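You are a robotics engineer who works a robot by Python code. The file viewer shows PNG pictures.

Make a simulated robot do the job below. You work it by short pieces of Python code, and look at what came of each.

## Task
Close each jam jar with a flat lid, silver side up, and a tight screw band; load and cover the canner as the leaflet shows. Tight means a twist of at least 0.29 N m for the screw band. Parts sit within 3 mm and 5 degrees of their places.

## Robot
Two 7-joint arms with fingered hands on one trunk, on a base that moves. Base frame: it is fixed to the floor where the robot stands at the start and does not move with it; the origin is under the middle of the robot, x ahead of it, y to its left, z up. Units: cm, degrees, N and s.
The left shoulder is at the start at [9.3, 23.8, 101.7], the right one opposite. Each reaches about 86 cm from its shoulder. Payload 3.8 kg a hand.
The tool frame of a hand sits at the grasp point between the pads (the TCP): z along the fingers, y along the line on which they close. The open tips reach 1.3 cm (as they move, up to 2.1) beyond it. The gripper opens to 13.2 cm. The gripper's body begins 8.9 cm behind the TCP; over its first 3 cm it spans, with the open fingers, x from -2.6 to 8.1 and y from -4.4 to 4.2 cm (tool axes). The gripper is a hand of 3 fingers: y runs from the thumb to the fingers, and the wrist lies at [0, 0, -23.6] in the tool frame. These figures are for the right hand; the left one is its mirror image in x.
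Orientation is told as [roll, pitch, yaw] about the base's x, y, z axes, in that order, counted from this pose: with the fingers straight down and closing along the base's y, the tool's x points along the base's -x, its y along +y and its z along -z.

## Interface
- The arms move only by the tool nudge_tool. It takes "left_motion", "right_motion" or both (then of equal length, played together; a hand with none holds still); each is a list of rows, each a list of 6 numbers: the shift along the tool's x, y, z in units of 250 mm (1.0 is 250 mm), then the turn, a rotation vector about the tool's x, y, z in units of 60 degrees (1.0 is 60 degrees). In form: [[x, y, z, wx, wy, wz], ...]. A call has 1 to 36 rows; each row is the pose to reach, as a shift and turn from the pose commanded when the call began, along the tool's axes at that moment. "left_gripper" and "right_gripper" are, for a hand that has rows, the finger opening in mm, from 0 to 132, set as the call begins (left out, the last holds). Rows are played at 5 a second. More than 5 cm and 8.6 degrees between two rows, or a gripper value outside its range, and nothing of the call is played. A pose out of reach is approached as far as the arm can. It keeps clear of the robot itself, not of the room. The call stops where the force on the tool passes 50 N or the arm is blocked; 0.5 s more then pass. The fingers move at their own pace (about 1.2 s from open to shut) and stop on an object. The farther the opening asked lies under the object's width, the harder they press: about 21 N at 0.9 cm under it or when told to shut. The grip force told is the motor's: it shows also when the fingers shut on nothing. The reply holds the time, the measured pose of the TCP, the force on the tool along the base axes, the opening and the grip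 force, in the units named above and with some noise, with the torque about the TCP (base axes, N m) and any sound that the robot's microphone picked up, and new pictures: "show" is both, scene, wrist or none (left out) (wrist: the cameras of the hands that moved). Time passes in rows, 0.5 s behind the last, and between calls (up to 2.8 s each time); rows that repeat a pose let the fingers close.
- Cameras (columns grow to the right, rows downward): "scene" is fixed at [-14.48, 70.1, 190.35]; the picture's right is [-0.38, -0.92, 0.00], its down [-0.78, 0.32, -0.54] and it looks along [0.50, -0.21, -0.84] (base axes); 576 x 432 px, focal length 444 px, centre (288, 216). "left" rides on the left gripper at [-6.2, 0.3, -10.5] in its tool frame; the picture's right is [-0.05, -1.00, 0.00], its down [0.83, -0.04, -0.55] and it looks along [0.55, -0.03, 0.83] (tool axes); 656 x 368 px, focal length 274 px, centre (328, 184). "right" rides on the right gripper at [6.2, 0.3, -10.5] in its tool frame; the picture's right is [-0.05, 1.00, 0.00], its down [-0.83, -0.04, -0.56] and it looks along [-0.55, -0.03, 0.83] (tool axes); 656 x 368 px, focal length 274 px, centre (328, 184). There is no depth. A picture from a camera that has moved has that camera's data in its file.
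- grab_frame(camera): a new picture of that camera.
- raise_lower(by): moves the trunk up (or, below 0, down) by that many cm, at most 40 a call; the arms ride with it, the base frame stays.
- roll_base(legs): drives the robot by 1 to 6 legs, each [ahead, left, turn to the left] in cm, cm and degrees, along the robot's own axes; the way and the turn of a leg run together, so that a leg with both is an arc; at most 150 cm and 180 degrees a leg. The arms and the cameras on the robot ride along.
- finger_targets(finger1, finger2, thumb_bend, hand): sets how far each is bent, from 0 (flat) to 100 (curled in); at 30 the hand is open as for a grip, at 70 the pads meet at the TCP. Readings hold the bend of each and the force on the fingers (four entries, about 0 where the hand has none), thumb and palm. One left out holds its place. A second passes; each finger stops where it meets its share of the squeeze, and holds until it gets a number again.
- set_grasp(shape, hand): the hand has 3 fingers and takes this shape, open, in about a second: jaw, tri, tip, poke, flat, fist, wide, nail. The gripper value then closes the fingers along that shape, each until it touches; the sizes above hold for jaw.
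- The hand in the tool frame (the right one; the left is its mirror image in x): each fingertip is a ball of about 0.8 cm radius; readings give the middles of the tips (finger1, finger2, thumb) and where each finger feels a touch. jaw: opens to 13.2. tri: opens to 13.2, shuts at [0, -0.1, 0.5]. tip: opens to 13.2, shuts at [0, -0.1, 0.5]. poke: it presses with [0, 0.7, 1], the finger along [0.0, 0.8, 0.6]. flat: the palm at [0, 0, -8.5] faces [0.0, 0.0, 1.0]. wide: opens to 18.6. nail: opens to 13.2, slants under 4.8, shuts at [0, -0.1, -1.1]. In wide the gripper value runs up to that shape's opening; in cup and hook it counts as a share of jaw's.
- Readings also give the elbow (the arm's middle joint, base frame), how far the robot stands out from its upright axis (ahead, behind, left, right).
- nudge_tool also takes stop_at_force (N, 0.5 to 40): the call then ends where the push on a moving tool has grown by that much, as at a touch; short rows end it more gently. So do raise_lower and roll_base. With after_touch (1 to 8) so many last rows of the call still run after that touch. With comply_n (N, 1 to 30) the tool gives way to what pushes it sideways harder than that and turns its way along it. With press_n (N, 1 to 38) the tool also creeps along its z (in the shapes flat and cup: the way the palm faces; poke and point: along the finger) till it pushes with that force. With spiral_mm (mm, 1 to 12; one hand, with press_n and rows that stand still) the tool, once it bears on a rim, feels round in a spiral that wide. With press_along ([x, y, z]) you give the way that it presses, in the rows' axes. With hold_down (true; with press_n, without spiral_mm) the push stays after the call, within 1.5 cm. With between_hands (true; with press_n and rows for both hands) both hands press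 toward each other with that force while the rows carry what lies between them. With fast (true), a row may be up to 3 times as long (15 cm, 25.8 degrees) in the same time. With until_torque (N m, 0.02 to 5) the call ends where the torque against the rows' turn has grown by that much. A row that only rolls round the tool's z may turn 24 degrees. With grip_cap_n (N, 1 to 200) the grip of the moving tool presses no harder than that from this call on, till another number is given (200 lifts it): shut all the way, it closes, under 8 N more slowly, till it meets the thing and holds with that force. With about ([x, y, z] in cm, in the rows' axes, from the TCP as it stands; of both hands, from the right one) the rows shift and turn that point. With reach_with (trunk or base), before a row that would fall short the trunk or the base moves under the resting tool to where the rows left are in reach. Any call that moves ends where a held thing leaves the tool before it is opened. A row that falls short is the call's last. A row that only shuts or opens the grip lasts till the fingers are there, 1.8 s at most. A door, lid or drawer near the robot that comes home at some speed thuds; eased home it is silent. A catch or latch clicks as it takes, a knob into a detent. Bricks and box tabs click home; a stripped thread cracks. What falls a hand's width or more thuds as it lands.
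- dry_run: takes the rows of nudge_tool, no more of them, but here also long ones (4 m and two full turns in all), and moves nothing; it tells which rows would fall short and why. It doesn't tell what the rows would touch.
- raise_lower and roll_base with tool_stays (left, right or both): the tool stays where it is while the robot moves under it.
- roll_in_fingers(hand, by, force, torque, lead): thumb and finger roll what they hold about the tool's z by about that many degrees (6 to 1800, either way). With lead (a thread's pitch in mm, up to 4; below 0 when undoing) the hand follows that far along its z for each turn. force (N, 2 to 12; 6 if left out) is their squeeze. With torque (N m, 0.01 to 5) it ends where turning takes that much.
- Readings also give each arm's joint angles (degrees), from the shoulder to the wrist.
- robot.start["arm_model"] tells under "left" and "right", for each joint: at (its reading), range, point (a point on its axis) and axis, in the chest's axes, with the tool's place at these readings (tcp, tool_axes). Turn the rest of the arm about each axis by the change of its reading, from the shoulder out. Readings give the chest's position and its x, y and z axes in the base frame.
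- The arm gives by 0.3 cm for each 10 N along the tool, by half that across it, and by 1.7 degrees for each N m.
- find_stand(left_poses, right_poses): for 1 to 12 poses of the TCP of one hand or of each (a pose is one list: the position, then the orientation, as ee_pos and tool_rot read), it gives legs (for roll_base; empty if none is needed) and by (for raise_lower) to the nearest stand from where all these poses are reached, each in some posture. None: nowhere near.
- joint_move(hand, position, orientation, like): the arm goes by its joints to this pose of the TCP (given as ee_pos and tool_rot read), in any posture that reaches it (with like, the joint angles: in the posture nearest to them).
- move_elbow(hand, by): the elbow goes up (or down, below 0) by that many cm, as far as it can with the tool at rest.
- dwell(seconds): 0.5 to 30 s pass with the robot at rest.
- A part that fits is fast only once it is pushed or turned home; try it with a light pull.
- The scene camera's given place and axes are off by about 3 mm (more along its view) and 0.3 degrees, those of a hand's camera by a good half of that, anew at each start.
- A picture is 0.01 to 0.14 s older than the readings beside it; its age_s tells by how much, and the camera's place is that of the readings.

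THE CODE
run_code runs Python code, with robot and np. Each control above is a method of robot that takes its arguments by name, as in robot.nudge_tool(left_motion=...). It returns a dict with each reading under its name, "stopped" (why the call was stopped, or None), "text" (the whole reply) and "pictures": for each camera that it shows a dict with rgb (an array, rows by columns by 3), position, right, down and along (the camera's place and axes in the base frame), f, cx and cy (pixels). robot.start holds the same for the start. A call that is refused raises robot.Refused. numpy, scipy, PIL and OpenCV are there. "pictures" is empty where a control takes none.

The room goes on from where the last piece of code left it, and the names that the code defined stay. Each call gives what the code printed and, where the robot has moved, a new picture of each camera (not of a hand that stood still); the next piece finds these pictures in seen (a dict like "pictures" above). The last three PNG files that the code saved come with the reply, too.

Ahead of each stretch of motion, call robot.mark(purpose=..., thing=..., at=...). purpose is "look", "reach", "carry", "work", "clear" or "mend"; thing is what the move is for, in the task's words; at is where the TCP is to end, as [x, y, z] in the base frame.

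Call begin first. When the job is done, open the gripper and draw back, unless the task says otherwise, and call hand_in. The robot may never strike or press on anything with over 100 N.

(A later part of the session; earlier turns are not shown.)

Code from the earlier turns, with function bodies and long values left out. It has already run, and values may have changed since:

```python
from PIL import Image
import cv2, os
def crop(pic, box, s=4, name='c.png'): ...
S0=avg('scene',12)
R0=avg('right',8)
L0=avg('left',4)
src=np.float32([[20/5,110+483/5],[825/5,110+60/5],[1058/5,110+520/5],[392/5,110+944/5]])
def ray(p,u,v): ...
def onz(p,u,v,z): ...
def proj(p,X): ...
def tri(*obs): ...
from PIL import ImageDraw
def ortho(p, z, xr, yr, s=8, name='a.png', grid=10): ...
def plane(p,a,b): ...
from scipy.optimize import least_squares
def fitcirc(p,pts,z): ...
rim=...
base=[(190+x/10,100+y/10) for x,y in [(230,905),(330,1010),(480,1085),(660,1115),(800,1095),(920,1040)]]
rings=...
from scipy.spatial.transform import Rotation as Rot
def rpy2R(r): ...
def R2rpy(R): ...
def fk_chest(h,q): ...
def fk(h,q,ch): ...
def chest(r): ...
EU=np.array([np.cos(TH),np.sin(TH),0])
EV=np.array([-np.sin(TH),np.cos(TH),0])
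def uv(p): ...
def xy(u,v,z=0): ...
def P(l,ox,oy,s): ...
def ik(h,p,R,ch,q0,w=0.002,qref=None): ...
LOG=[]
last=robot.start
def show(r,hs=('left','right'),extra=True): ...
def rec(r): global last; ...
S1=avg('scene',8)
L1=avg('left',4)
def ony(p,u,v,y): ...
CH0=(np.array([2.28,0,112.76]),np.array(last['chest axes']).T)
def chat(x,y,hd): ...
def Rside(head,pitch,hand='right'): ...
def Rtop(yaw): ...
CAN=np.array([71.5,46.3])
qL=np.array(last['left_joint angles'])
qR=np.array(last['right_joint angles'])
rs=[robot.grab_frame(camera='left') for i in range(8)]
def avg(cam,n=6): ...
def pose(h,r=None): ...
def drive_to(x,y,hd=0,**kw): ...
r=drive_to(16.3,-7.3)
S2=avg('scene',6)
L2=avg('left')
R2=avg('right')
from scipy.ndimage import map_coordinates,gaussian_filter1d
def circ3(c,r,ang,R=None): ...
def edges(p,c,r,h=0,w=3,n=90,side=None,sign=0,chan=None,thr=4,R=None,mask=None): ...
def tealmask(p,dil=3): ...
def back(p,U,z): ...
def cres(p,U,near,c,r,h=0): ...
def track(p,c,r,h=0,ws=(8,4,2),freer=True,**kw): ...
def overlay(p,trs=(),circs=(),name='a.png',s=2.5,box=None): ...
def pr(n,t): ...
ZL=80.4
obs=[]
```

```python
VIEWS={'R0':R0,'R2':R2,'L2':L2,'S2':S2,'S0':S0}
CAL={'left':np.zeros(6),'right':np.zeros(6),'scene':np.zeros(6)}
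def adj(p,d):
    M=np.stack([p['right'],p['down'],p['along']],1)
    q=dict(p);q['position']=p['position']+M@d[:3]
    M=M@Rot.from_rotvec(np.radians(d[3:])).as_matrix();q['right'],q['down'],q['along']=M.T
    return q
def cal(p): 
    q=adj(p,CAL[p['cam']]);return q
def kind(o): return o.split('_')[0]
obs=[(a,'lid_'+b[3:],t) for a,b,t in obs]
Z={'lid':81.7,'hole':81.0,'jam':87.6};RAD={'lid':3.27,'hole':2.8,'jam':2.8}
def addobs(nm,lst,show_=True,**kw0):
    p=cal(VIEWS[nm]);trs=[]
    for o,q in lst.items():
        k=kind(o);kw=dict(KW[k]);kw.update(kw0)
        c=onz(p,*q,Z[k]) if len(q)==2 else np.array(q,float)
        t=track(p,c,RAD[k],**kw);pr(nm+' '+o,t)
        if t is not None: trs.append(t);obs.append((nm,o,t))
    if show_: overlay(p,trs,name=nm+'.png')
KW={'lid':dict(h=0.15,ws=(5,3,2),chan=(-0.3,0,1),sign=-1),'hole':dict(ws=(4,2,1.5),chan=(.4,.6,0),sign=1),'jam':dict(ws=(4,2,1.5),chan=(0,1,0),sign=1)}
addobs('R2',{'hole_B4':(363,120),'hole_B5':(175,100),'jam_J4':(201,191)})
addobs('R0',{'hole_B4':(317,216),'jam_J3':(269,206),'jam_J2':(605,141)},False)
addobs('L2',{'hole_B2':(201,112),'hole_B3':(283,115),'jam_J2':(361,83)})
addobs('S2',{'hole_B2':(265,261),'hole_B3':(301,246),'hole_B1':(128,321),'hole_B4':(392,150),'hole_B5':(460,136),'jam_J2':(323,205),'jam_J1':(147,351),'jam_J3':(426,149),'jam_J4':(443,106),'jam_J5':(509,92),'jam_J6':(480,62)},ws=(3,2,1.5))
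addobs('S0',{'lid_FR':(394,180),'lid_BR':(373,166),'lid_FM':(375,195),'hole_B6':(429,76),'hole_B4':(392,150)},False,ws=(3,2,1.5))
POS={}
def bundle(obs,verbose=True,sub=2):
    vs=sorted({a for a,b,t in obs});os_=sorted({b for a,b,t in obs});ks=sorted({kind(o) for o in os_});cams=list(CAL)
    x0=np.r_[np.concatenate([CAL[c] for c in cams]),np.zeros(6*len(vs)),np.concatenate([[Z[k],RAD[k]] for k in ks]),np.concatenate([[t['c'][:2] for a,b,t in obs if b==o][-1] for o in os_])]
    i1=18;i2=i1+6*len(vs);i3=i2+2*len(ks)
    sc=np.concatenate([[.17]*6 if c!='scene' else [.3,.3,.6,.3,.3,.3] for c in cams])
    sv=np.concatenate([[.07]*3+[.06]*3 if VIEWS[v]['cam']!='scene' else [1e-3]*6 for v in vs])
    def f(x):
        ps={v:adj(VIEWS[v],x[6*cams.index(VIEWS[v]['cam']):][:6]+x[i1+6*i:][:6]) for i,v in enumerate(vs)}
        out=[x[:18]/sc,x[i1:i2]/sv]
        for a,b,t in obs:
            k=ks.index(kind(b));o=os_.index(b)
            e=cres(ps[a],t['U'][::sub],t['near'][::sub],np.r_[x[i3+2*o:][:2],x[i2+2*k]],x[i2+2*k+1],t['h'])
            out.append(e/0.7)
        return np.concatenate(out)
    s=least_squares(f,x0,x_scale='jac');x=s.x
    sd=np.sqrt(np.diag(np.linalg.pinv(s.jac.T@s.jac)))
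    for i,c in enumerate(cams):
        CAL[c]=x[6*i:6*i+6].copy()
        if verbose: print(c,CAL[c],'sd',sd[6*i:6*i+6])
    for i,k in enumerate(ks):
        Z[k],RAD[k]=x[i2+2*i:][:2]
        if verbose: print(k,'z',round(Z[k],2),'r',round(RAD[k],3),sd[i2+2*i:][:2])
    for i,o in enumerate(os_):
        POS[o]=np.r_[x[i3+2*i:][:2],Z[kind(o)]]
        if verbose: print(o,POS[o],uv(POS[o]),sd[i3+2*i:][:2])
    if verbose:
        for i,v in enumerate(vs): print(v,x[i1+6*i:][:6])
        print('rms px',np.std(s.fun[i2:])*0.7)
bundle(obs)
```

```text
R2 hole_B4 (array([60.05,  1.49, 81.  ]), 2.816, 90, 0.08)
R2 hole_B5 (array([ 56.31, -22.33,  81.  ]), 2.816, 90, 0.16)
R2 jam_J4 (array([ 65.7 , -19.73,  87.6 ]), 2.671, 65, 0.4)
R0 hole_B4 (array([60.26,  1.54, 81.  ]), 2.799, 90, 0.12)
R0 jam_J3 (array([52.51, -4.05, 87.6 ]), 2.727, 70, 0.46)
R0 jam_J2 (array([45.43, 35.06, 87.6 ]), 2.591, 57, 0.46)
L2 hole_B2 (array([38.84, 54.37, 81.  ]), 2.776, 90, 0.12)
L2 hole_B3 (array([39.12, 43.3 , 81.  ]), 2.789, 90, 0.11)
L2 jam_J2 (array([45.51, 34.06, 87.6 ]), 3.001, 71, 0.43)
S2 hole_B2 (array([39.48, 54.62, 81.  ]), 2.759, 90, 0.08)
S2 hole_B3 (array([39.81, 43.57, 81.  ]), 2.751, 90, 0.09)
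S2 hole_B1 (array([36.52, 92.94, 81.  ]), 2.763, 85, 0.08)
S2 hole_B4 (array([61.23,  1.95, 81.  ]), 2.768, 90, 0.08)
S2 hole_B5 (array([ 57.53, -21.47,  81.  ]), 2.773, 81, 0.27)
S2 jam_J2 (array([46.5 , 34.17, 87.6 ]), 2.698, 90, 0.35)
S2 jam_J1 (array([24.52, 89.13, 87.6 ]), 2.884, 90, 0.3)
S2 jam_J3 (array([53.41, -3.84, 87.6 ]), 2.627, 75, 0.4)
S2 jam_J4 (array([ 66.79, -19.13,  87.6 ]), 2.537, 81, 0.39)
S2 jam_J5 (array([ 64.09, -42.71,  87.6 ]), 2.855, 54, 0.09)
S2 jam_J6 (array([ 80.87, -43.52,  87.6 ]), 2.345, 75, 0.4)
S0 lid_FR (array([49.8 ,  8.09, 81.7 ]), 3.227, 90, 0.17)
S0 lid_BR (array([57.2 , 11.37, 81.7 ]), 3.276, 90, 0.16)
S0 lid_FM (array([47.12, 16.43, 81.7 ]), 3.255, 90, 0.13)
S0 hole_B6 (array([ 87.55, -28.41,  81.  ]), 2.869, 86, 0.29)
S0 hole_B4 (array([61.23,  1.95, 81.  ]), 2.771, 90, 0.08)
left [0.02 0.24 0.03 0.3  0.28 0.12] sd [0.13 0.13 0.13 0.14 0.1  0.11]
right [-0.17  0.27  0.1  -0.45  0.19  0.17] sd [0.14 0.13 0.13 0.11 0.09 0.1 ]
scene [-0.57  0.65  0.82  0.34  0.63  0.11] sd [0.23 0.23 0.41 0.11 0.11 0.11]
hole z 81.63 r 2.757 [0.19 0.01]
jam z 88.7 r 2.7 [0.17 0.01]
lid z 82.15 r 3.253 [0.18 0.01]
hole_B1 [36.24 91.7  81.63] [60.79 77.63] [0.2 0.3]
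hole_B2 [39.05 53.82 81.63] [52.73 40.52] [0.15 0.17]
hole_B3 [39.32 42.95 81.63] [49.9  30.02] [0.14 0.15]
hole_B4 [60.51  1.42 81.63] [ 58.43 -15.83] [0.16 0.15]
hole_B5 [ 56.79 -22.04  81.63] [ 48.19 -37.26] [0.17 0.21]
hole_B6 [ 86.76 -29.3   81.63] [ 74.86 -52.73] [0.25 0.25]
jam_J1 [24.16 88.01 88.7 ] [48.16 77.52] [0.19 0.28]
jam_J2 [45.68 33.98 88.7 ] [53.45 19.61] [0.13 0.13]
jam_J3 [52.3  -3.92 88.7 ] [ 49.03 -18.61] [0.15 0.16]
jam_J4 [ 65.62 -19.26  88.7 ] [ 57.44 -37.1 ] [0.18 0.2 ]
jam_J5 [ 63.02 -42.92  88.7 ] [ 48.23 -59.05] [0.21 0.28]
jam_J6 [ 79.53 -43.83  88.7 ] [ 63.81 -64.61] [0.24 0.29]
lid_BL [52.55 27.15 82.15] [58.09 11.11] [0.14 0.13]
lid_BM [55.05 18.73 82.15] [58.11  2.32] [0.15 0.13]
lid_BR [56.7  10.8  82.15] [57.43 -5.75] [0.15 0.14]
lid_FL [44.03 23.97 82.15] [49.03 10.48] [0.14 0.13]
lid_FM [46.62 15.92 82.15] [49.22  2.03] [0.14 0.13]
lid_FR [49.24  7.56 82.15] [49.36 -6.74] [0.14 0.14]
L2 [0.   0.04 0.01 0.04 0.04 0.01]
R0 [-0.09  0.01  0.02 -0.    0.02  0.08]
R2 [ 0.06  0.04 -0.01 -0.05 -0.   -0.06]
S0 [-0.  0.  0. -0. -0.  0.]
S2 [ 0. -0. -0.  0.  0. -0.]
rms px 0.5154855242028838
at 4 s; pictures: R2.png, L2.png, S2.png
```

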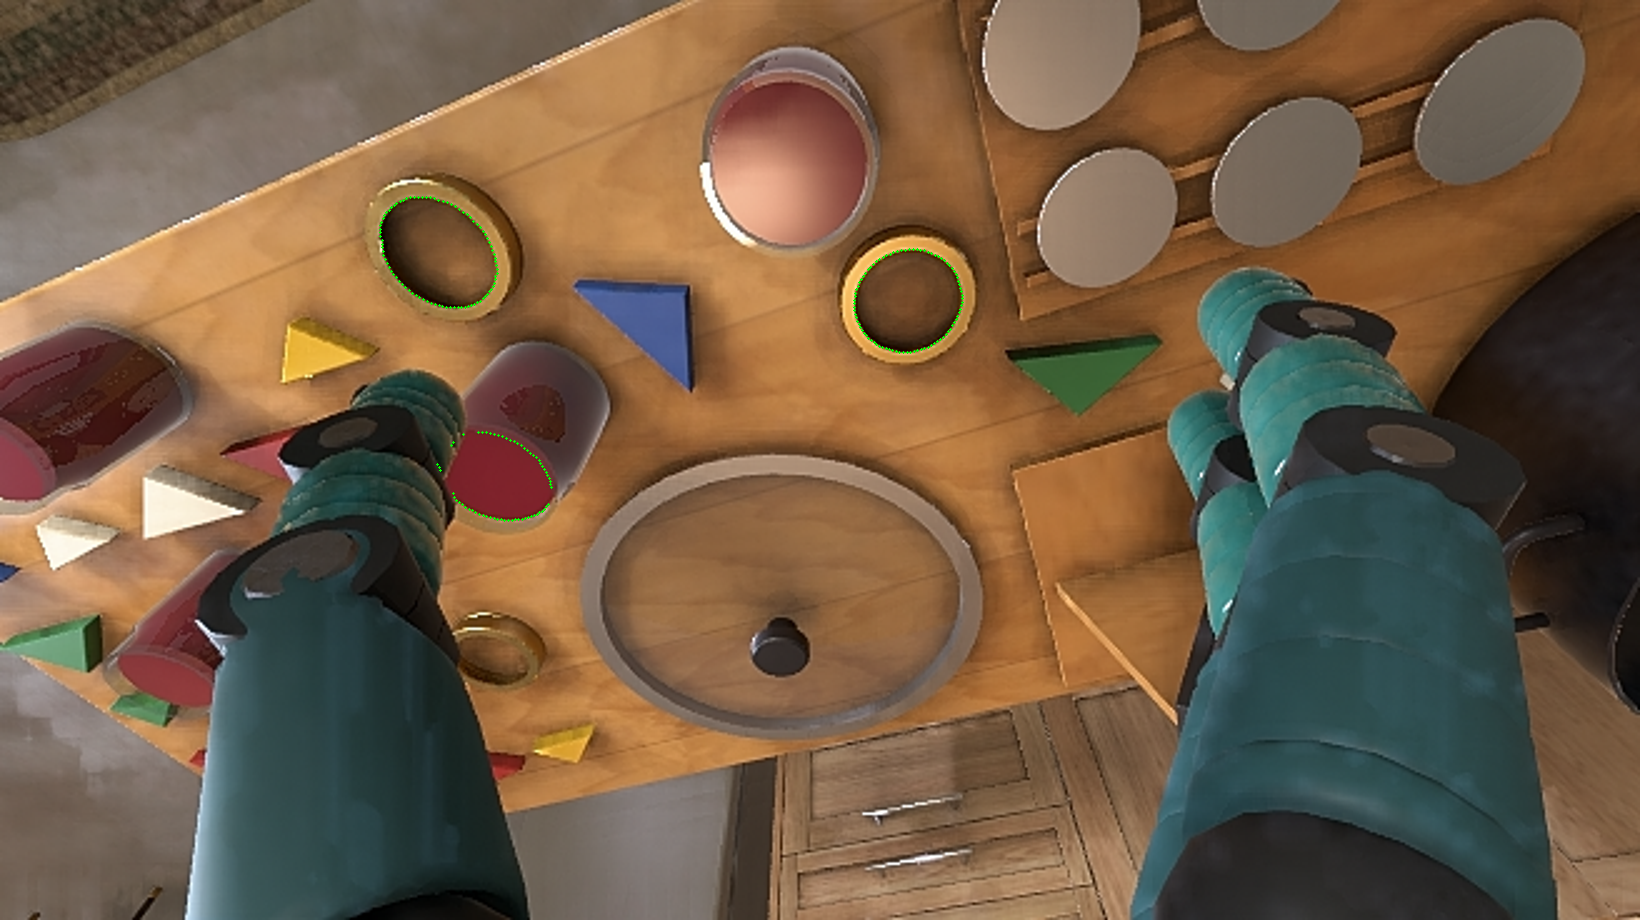

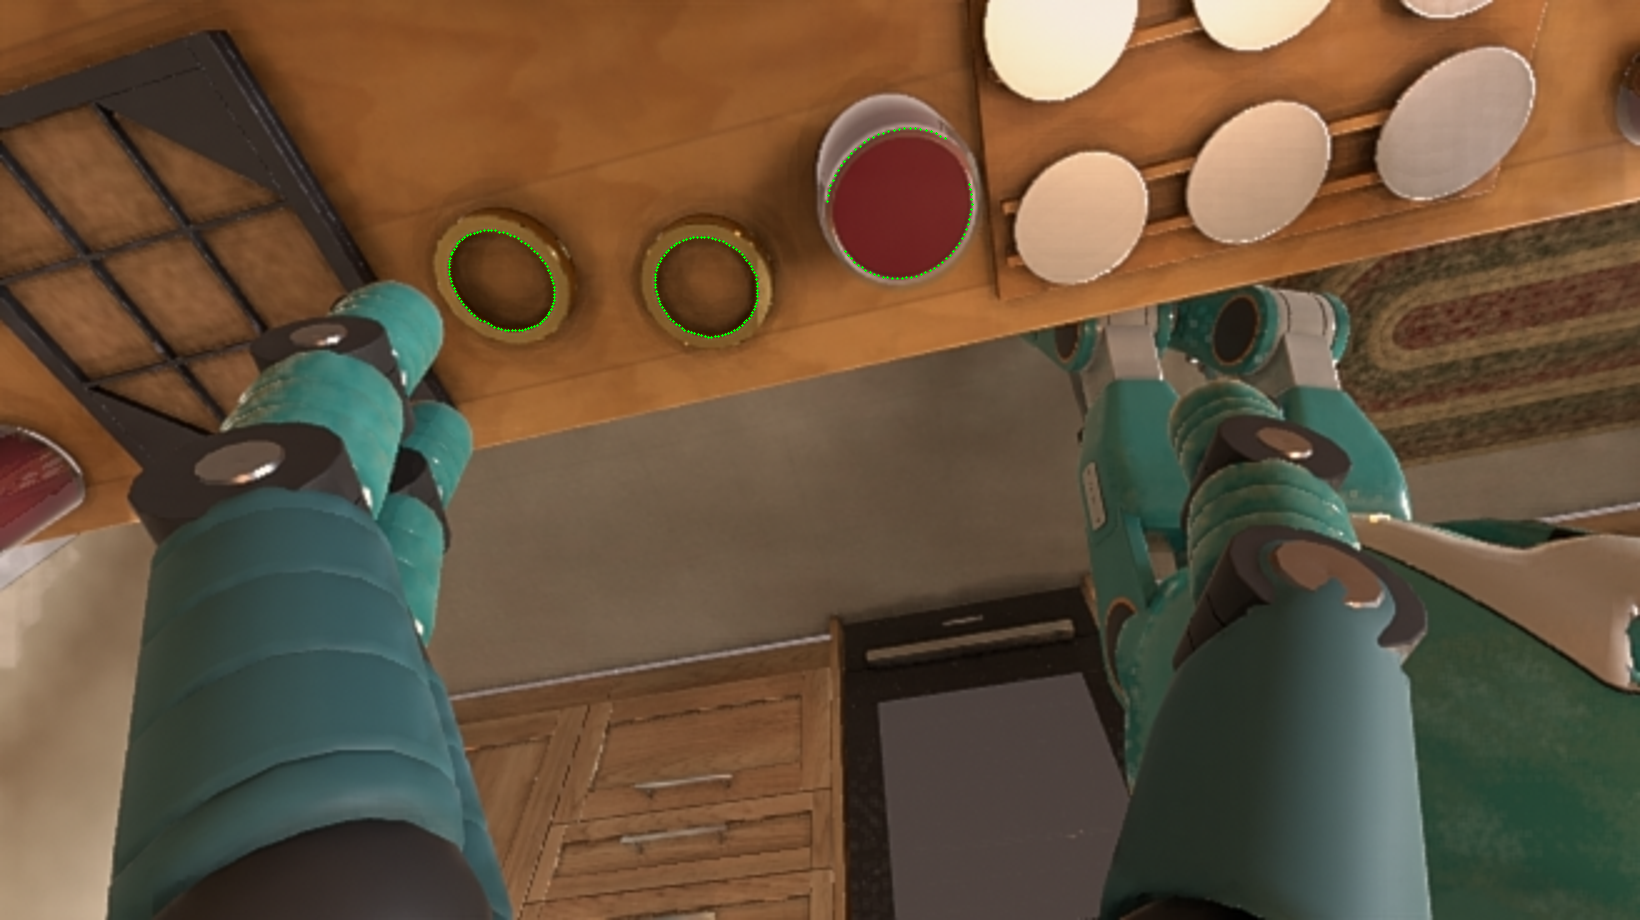

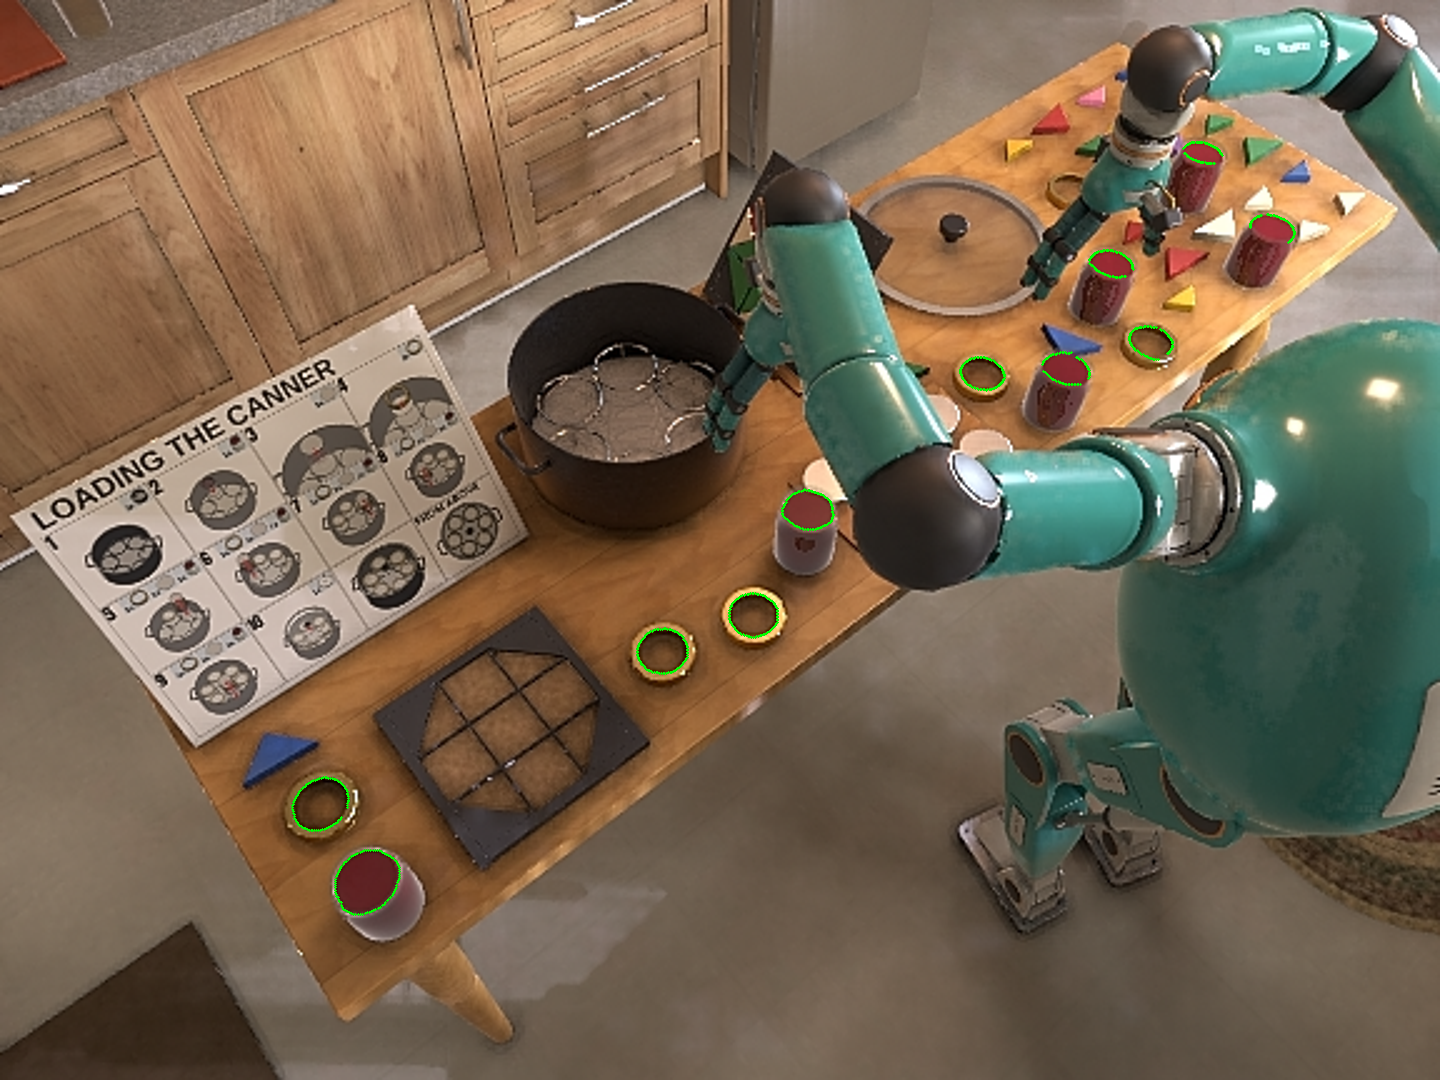

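```python
JAR={k[4:]:v.copy() for k,v in POS.items() if k.startswith('jam')}
obs=[o for o in obs if kind(o[1])!='jam']
for c in CAL: CAL[c]=np.zeros(6)
bundle(obs)
from scipy.spatial.transform import Slerp
def dense(wps,vmax,wmax,blend):
    Pp=[];Q=[];c=[0]
    for (p0,R0_),(p1,R1_) in zip(wps[:-1],wps[1:]):
        rv=Rot.from_matrix(R0_.T@R1_).as_rotvec()
        c.append(c[-1]+max(np.linalg.norm(np.array(p1)-p0)/vmax,np.degrees(np.linalg.norm(rv))/wmax,1e-3))
    c=np.array(c);s=np.linspace(0,c[-1],801)
    Pw=np.array([w[0] for w in wps],float)
    Pp=np.stack([np.interp(s,c,Pw[:,k]) for k in range(3)],1)
    Q=Slerp(c,Rot.from_matrix(np.array([w[1] for w in wps])))(s).as_quat()
    for i in range(1,len(Q)):
        if Q[i]@Q[i-1]<0: Q[i]*=-1
    if len(wps)>2 and blend>0:
        k=int(min(blend/c[-1],0.25)*800)
        if k>0:
            def sm(A):
                B=np.r_[2*A[0]-A[k:0:-1],A,2*A[-1]-A[-2:-k-2:-1]]
                return np.stack([np.convolve(B[:,j],np.ones(2*k+1)/(2*k+1),'valid') for j in range(A.shape[1])],1)
            Pp=sm(Pp);Q=sm(Q)
    return Pp,Q,c[-1]
def ease(N,a=0.2):
    t=np.linspace(0,1,1001);v=np.minimum(1,np.minimum(t,1-t)/a*0.75+0.25);s=np.cumsum(v);s=(s-s[0])/(s[-1]-s[0])
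    return np.interp(np.arange(1,N+1)/N,t,s)
def mkrows(p0,R0_,poses):
    rows=[];prev=np.zeros(3)
    for p,R in poses:
        rv=Rot.from_matrix(R0_.T@R).as_rotvec();n=np.linalg.norm(rv)
        if n>1e-6:
            c=[rv+k*2*np.pi*rv/n for k in(-1,0,1)];rv=min(c,key=lambda x:np.linalg.norm(x-prev))
        prev=rv
        rows.append([float(x) for x in np.r_[R0_.T@(p-p0)/25,np.degrees(rv)/60]])
    return rows
def plan(left=None,right=None,vmax=3.8,wmax=8.2,blend=1.0,N=None,hold=0,start={}):
    D={}
    for h,w in(('left',left),('right',right)):
        if w is not None:
            s=start.get(h) or pose(h);D[h]=(s,dense([s]+[(np.array(p,float),R) for p,R in w],vmax,wmax,blend))
    n=max(N or 1,max(int(np.ceil(d[1][2]*1.18)) for d in D.values()))
    out={};PS={}
    for h,(s,(Pp,Q,c)) in D.items():
        idx=np.round(ease(n)*800).astype(int)
        ps=[(Pp[i],Rot.from_quat(Q[i]).as_matrix()) for i in idx];ps+=[ps[-1]]*hold
        out[h+'_motion']=mkrows(*s,ps);PS[h]=ps
    plan.poses=PS
    return out
def dry(rows):
    r=robot.dry_run(**rows);print(len(list(rows.values())[0]),'rows:',r['text']);return r
def go(rows,quiet=False,**kw):
    r=rec(robot.nudge_tool(**rows,**kw))
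    if not quiet: show(r,[h for h in('left','right') if h+'_motion' in rows],extra=False)
    known=set(robot.start.keys())
    ex={k:v for k,v in r.items() if k not in known}
    if ex: print('  extra',ex)
    return r
ch=chest(last)
J=JAR['J3']
Rh=Rside(65,12);ph=np.r_[J[:2],84.0]-Rh[:,2]*1.2
for nm,pp in(('hold',ph),('pre',ph-9*Rh[:,2])):
    for q0 in (qR,[0,30,0,110,0,0,0],[20,50,-40,110,60,-40,0]):
        q,e=ik('right',pp,Rh,ch,np.array(q0,float));print(nm,q.round(),round(e,2),fk('right',q,ch)[2][3])
FL=POS['lid_FL']
rows=plan(left=[(np.r_[FL[:2]+[1,6],100],Rtop(70))],right=[(ph-11*Rh[:,2]+[0,0,6],Rh)]);dry(rows)
```

```text
left [ 0.04  0.19 -0.02 -0.09 -0.08  0.03] sd [0.14 0.14 0.13 0.15 0.11 0.11]
right [ 0.02  0.07  0.2  -0.19  0.13  0.1 ] sd [0.15 0.14 0.13 0.12 0.1  0.11]
scene [-0.06  0.11 -0.32 -0.1   0.31  0.09] sd [0.25 0.25 0.43 0.12 0.11 0.12]
hole z 81.39 r 2.769 [0.19 0.01]
lid z 81.92 r 3.25 [0.19 0.01]
hole_B1 [35.87 92.49 81.39] [60.66 78.49] [0.21 0.32]
hole_B2 [38.72 54.27 81.39] [52.54 41.04] [0.15 0.18]
hole_B3 [38.99 43.26 81.39] [49.67 30.41] [0.15 0.15]
hole_B4 [60.2   1.61 81.39] [ 58.18 -15.55] [0.16 0.15]
hole_B5 [ 56.48 -21.82  81.39] [ 47.96 -36.96] [0.17 0.22]
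hole_B6 [ 86.37 -28.82  81.39] [ 74.63 -52.16] [0.25 0.26]
lid_BL [52.27 27.31 81.92] [57.87 11.34] [0.14 0.13]
lid_BM [54.74 18.89 81.92] [57.85  2.56] [0.15 0.13]
lid_BR [56.39 10.97 81.92] [57.18 -5.5 ] [0.15 0.14]
lid_FL [43.74 24.13 81.92] [48.79 10.71] [0.14 0.13]
lid_FM [46.33 16.07 81.92] [48.99  2.25] [0.14 0.13]
lid_FR [48.95  7.72 81.92] [49.13 -6.5 ] [0.14 0.14]
L2 [ 0.01  0.03 -0.   -0.01 -0.01  0.  ]
R0 [-0.04  0.01  0.   -0.01 -0.02  0.02]
R2 [ 0.05  0.01  0.03 -0.01  0.04 -0.  ]
S0 [-0.  0.  0. -0. -0.  0.]
S2 [ 0. -0. -0.  0.  0. -0.]
rms px 0.17240100986579576
hold [ 55.  60. -79. 132. 135.  23.   3.] 0.0 [ 39.54 -54.5   97.6 ]
hold [ 10.  22. -23. 130.  59. -43.  49.] 0.0 [ 18.37 -42.55  81.58]
hold [ 10.  23. -24. 130.  59. -42.  49.] 0.0 [ 18.47 -42.71  81.63]
pre [ 32.  74. -60. 140. 117.  11.  16.] 0.0 [ 29.82 -60.83 100.88]
pre [  1.  41. -17. 138.  77. -34.  43.] 0.0 [ 14.83 -52.08  87.55]
pre [  1.  42. -18. 138.  77. -32.  44.] 0.0 [ 15.2  -52.61  87.92]
19 rows: right hand would fall short: row 14, 15, 16, 17, 18, 19 (row 14: joint 4 at its end (1 is at the shoulder); short by 0.3 cm and 2.0 degrees; another posture of the arm reaches the last pose; with reach_with the robot looks for a place from which the rows are in reach)
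left fingertips at the last pose, as now bent (base frame): [[38.1, 33.7, 99.4], [37.3, 31.5, 99.4], [51.7, 27.5, 99.5]]
right fingertips at the last pose, as now bent (base frame): [[54.2, -17.1, 93.6], [54.0, -17.5, 91.3], [40.5, -11.1, 92.5]]
at 4 s; pictures: scene
```

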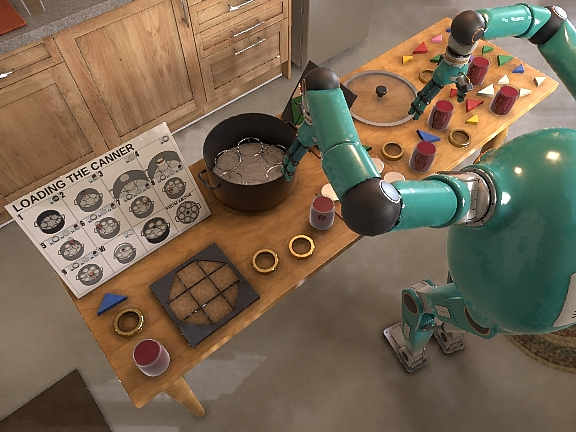

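```python
ZT=79.75
for k in JAR: JAR[k][:2]+=[-0.3,0.15]
print(tri((cal(S0),893/2.5,241/2.5),(cal(R0),980/2.5,890/2.5)))
print('stand base',[onz(cal(R2),x/2.5,y/2.5,80.3) for x,y in[(1014,468),(1065,690)]],onz(cal(R0),1125/2.5,590/2.5,80.3), 'far top',onz(cal(S0),775/2.5,151/2.5,98))
Sc=cal(S0)
print('canner base',fitcirc(Sc,base,ZT))
for z in (91,92,93):print(z,fitcirc(Sc,rim,z))
for z in (83,84):
    cs=[fitcirc(Sc,[(190+x/10,100+y/10) for x,y in v],z)[0] for k,v in rings.items()];print(z,np.array(cs))
print('leaflet',[onz(Sc,*q,ZT+.5) for q in src[2:]],[onz(Sc,*q,96) for q in src[:2]])
def hand_spheres(h,op):
    s=1 if h=='right' else -1;y=op/2+.8;zt=0.5+0.8*(1-((op-6.6)/6.6)**2)
    S=[]
    for x,sg in((1.25,1),(-1.25,1),(0,-1)):
        for t,r,b in((0,.8,0),(.12,.9,.15),(.25,1.1,.2),(.4,1.05,.3),(.55,1.3,.3),(.75,1.2,.1),(1,1.3,0)):
            S.append([x,sg*(y+(3.1-y)*t**1.3+b),zt+(-9-zt)*t,r])
    S+=[[0,1.6,-11.5,2.8],[0,-1.6,-11.5,2.8],[0,0,-15,4.5],[0,0,-19,4.5],[0,0,-23.6,5.3],[6.2*s,.3,-10.9,2.0],[5*s,0,-13,2.0]]
    return np.array(S)
def dcyl(X,c,r,z0,z1):
    a=np.linalg.norm(X[:,:2]-np.array(c)[:2],axis=1)-r;b=np.maximum(X[:,2]-z1,z0-X[:,2])
    return np.hypot(np.maximum(a,0),np.maximum(b,0))+np.minimum(np.maximum(a,b),0)
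def dbox(X,u0,u1,v0,v1,z0,z1):
    Q=np.stack([X@EU,X@EV,X[:,2]],1);d=np.maximum(np.array([u0,v0,z0])-Q,Q-[u1,v1,z1])
    return np.linalg.norm(np.maximum(d,0),axis=1)+np.minimum(d.max(1),0)
CANP=dict(c=np.array([70.8,46.3]),r=14.1,z=92.0)
GONE=set()
def obstacles(X):
    o={'table':dbox(X,42.3,97,-80,87,ZT-3,ZT),'rack':dbox(X,44.5,62.5,-11,15.3,ZT,82),'stand':dbox(X,71,96,-12,10,ZT,99),'leaflet':dbox(X,76,100,43,90,ZT,99),'tray':dbox(X,45,68,48,70,ZT,81.3),'cover':dcyl(X,[85.5,-7.5],14.5,ZT,84)}
    a=np.abs(np.linalg.norm(X[:,:2]-CANP['c'],axis=1)-CANP['r'])-.1;b=np.maximum(X[:,2]-CANP['z'],0);o['canner']=np.hypot(np.maximum(a,0),b)
    for k,c in JAR.items():
        if k not in GONE:o[k]=dcyl(X,c,3.7,ZT,c[2]+.3)
    for k,c in POS.items():
        if kind(k)=='hole' and k[5:] not in GONE:o[k[5:]]=dcyl(X,c,3.6,ZT,81.4)
    return o
def clear(ops={},held={},lim=3.0,poses=None):
    W={}
    for h,ps in (poses or plan.poses).items():
        S=hand_spheres(h,ops.get(h,last[h+'_opening']))
        if held.get(h) is not None: S=np.r_[S,held[h]]
        best={};W[h]=[]
        for i,(p,R) in enumerate(ps):
            X=S[:,:3]@R.T+p;W[h].append((X,S[:,3]))
            for k,d in obstacles(X).items():
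                m=(d-S[:,3]).min()
                if k not in best or m<best[k][0]:best[k]=(round(float(m),1),i+1)
        print(' clear',h,{k:v for k,v in best.items() if v[0]<lim})
    for h in('left','right'):
        if h not in W:
            S=hand_spheres(h,last[h+'_opening']);p,R=pose(h);W[h]=[(S[:,:3]@R.T+p,S[:,3])]*max(len(w) for w in W.values())
    dd=[(np.linalg.norm(a[0][:,None]-b[0][None],axis=2)-a[1][:,None]-b[1][None]).min() for a,b in zip(W['left'],W['right'])]
    print(' hands apart',round(float(min(dd)),1),int(np.argmin(dd))+1)
J=JAR['J3'];Rh=Rside(80,12);ph=np.r_[J[:2],83.8]-Rh[:,2]*1.2
FL=POS['lid_FL']
rows=plan(left=[(np.r_[FL[:2]+[1,5],100],Rtop(70))],right=[(ph-10*Rh[:,2]+[0,0,4],Rh)]);dry(rows);clear({'right':10.5})
```

```text
(array([71.31, 11.4 , 97.81]), [0.07, 0.07])
stand base [array([71.71,  8.5 , 80.3 ]), array([93.62, 14.88, 80.3 ])] [66.8 24.8 80.3] far top [91.69 17.76 98.  ]
canner base (array([69.75, 45.37, 14.85]), np.float64(0.10151071405581809))
91 (array([70.49, 45.92, 14.18]), np.float64(0.07588627102399163))
92 (array([69.64, 46.17, 14.03]), np.float64(0.07512401511525613))
93 (array([68.78, 46.41, 13.89]), np.float64(0.07436175920651801))
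83 [[77.6  44.31  4.03]
 [75.02 52.59  4.04]
 [71.59 38.05  3.98]
 [63.37 39.96  3.9 ]
 [66.74 54.75  4.03]]
84 [[76.74 44.55  3.99]
 [74.19 52.76  4.01]
 [70.78 38.35  3.94]
 [62.64 40.24  3.86]
 [65.98 54.89  3.99]]
leaflet [array([59.66, 63.22, 80.25]), array([ 47.62, 103.57,  80.25])] [array([ 71.57, 112.58,  96.  ]), array([84.99, 67.19, 96.  ])]
18 rows: every row is in reach
left fingertips at the last pose, as now bent (base frame): [[38.1, 32.7, 99.4], [37.3, 30.5, 99.4], [51.7, 26.5, 99.5]]
right fingertips at the last pose, as now bent (base frame): [[57.4, -15.0, 91.2], [57.3, -15.5, 88.9], [42.7, -12.8, 90.1]]
 clear left {}
 clear right {}
 hands apart 25.7 1
at 4 s; pictures: scene
```

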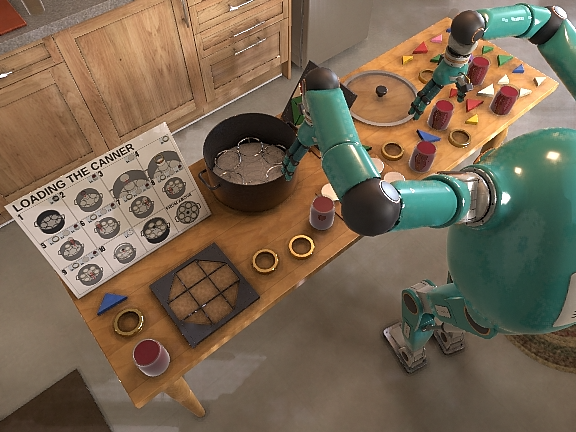

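```python
CANP.update(c=np.array([69.6,46.1]),r=14.0)
robot.mark(purpose='reach',thing='flat lid and jam jar',at=[float(FL[0]),float(FL[1]),83.2])
r=go(rows,left_gripper=80,right_gripper=105)
print(r['left_fingertips'],r['right_fingertips'],r['left_bend'])
def snap(nm,cam,n=5):
    VIEWS[nm]=avg(cam,n);VIEWS[nm]['rd']={k:v for k,v in last.items() if k!='pictures'};return VIEWS[nm]
snap('L3','left');snap('R3','right')
def camtool(p,r):
    h=p['cam'];t,R=pose(h,r);M=np.stack([p['right'],p['down'],p['along']],1)
    return R.T@(p['position']-t),R.T@M
for p,r in((L0,robot.start),(L1,LOG[0]),(L2,LOG[1]),(VIEWS['L3'],last),(R0,robot.start),(R2,LOG[1]),(VIEWS['R3'],last)):
    a,M=camtool(p,r);print(p['cam'],a,(M[:,2]*100),M[:,0]*100)
```

```text
t=8.2 stopped=None
 left: p=[44.74, 29.09, 99.95] rot=[0.2, -0.1, 70.0] F=[0.1, -0.1, -0.1] T=[0.0, -0.02, 0.01] open=7.97 grip=0.0
   q=[55.6, 133.7, -32.1, 137.3, -56.6, 70.4, 12.5] elbow=[19.12, 42.4, 131.96]
 right: p=[50.02, -14.5, 90.11] rot=[0.0, 78.0, -99.9] F=[0.3, -0.5, 0.1] T=[-0.02, 0.0, 0.04] open=10.47 grip=0.1
   q=[22.3, 69.2, -28.7, 132.0, 125.8, -25.5, 16.6] elbow=[27.67, -60.5, 98.35]
  extra {"left joints allow a turn about the tool's z of": [190.0, -170.0], "right joints allow a turn about the tool's z of": [190.0, -200.0]}
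[[-1.23, 4.81, 0.6], [1.19, 4.83, 0.63], [-0.06, -4.88, 0.49]] [[1.24, 6.05, 0.56], [-1.2, 6.03, 0.56], [0.03, -6.11, 0.42]] [46.0, 46.0, 47.0]
left [ -6.27   0.26 -10.42] [55.31 -2.62 83.26] [ -5.03 -99.87   0.19]
Traceback (most recent call last):
  File "code17", line 13, in <module>
    a,M=camtool(p,r);print(p['cam'],a,(M[:,2]*100),M[:,0]*100)
        ~~~~~~~^^^^^
  File "code17", line 10, in camtool
    h=p['cam'];t,R=pose(h,r);M=np.stack([p['right'],p['down'],p['along']],1)
      ~^^^^^^^
KeyError: 'cam'
at 8 s; pictures: scene, right, left
```

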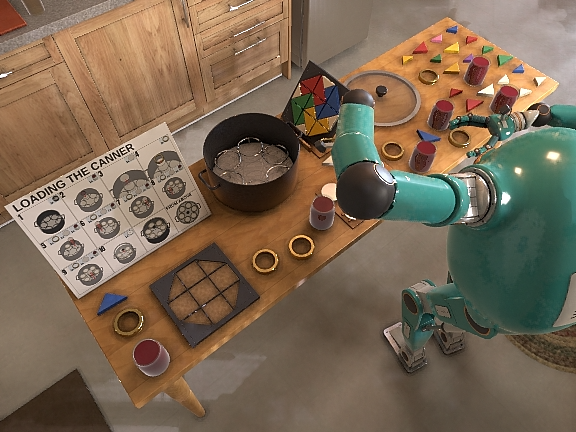

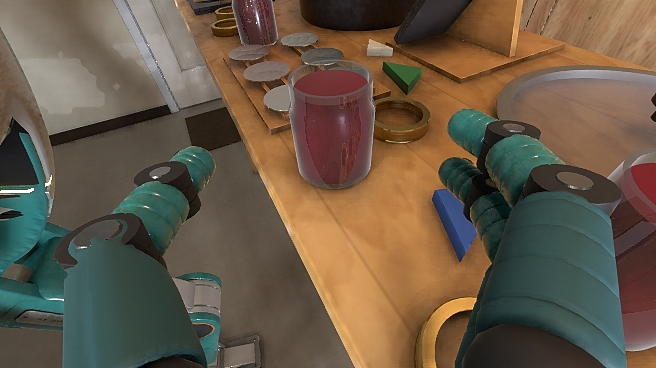

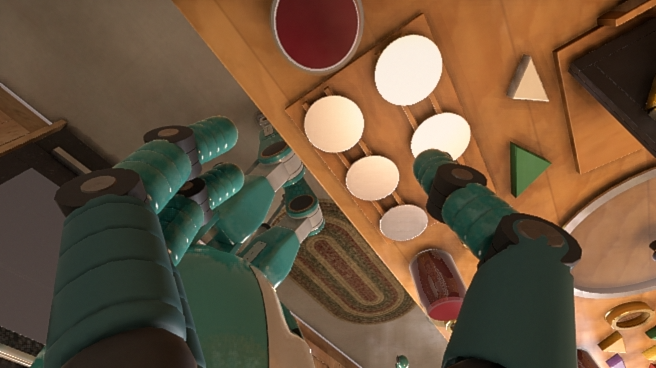

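```python
L1['cam']='left'
for p,r in((L0,robot.start),(L1,LOG[0]),(L2,LOG[1]),(VIEWS['L3'],last),(R0,robot.start),(R2,LOG[1]),(VIEWS['R3'],last)):
    a,M=camtool(p,r);h=p['cam'];pf=fk(h,r[h+'_joint angles'],chest(r))[0]
    print(h,a,(M[:,2]*100),M[:,0]*100,'fk-ee',pose(h,r)[1].T@(pf-pose(h,r)[0]))
addobs('L3',{k:POS[k] for k in('lid_FL','lid_BL','lid_FM','lid_BM','lid_FR')})
addobs('R3',{k:POS[k] for k in('hole_B4',)},False)
bundle(obs)
p=cal(VIEWS['R3']);J=JAR['J3']
overlay(p,circs=[(np.r_[J[:2],88.7],3.25),(np.r_[J[:2],ZT],3.65),(np.r_[POS['hole_B4'][:2],ZT],3.55),(POS['lid_FR'],3.25),(POS['lid_FL'],3.25)],box=(200,0,460,200),s=6,name='b.png')
```

```text
left [ -6.27   0.26 -10.42] [55.31 -2.62 83.26] [ -5.03 -99.87   0.19] fk-ee [-0.12  0.1  -0.02]
left [ -6.19   0.47 -10.52] [55.38 -2.85 83.22] [ -5.08 -99.87  -0.05] fk-ee [-0.02  0.02 -0.05]
left [ -6.32   0.4  -10.23] [55.48 -2.8  83.15] [ -5.2  -99.86   0.1 ] fk-ee [ 0.1  -0.09  0.11]
left [ -6.23   0.16 -10.43] [55.33 -3.22 83.23] [ -5.6  -99.84  -0.13] fk-ee [0.09 0.01 0.01]
right [  6.14   0.38 -10.48] [-55.39  -2.84  83.21] [-5.23 99.86 -0.07] fk-ee [-0.21  0.06 -0.  ]
right [  6.35   0.32 -10.56] [-55.33  -2.81  83.25] [-5.2  99.86 -0.09] fk-ee [ 0.07 -0.04 -0.01]
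right [  6.16   0.12 -10.59] [-55.43  -3.01  83.18] [-5.21 99.86  0.14] fk-ee [-0.04  0.   -0.12]
L3 lid_FL (array([44.01, 23.74, 81.92]), 3.278, 90, 0.14)
L3 lid_BL (array([52.54, 26.96, 81.92]), 3.269, 90, 0.11)
L3 lid_FM (array([46.61, 15.65, 81.92]), 3.282, 90, 0.2)
L3 lid_BM (array([55.05, 18.5 , 81.92]), 3.267, 74, 0.19)
L3 lid_FR (array([49.26,  7.23, 81.92]), 3.286, 90, 0.22)
R3 hole_B4 (array([60.25,  1.76, 81.39]), 2.772, 49, 0.37)
left [-0.05 -0.01 -0.05  0.02 -0.15  0.11] sd [0.08 0.1  0.09 0.1  0.1  0.1 ]
right [ 0.1   0.14  0.3  -0.19  0.13  0.16] sd [0.08 0.08 0.11 0.11 0.09 0.1 ]
scene [-0.12  0.04 -0.14 -0.07  0.29  0.17] sd [0.24 0.25 0.34 0.11 0.11 0.11]
hole z 81.37 r 2.766 [0.09 0.01]
lid z 81.9 r 3.249 [0.09 0.01]
hole_B1 [36.14 92.51 81.37] [60.92 78.44] [0.16 0.22]
hole_B2 [38.93 54.3  81.37] [52.75 41.01] [0.09 0.12]
hole_B3 [39.19 43.3  81.37] [49.87 30.39] [0.08 0.09]
hole_B4 [60.33  1.66 81.37] [ 58.32 -15.54] [0.08 0.07]
hole_B5 [ 56.59 -21.74  81.37] [ 48.09 -36.92] [0.1 0.1]
hole_B6 [ 86.46 -28.78  81.37] [ 74.72 -52.15] [0.16 0.16]
lid_BL [52.42 27.35 81.9 ] [58.03 11.33] [0.07 0.07]
lid_BM [54.89 18.93 81.9 ] [58.    2.56] [0.07 0.07]
lid_BR [56.53 11.02 81.9 ] [57.33 -5.49] [0.07 0.07]
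lid_FL [43.91 24.18 81.9 ] [48.97 10.71] [0.07 0.07]
lid_FM [46.48 16.13 81.9 ] [49.15  2.26] [0.06 0.06]
lid_FR [49.09  7.78 81.9 ] [49.28 -6.48] [0.07 0.06]
L2 [ 0.06  0.09 -0.02 -0.04  0.03  0.  ]
L3 [-0.07 -0.09  0.01  0.04 -0.04  0.01]
R0 [-0.05  0.03  0.02 -0.02 -0.03  0.03]
R2 [ 0.03  0.01  0.05 -0.02  0.03 -0.01]
R3 [ 0.04 -0.02 -0.02  0.02  0.02  0.  ]
S0 [-0.  0.  0. -0. -0.  0.]
S2 [ 0. -0. -0.  0.  0. -0.]
rms px 0.18262269297765996
at 8 s; pictures: L3.png, b.png
```

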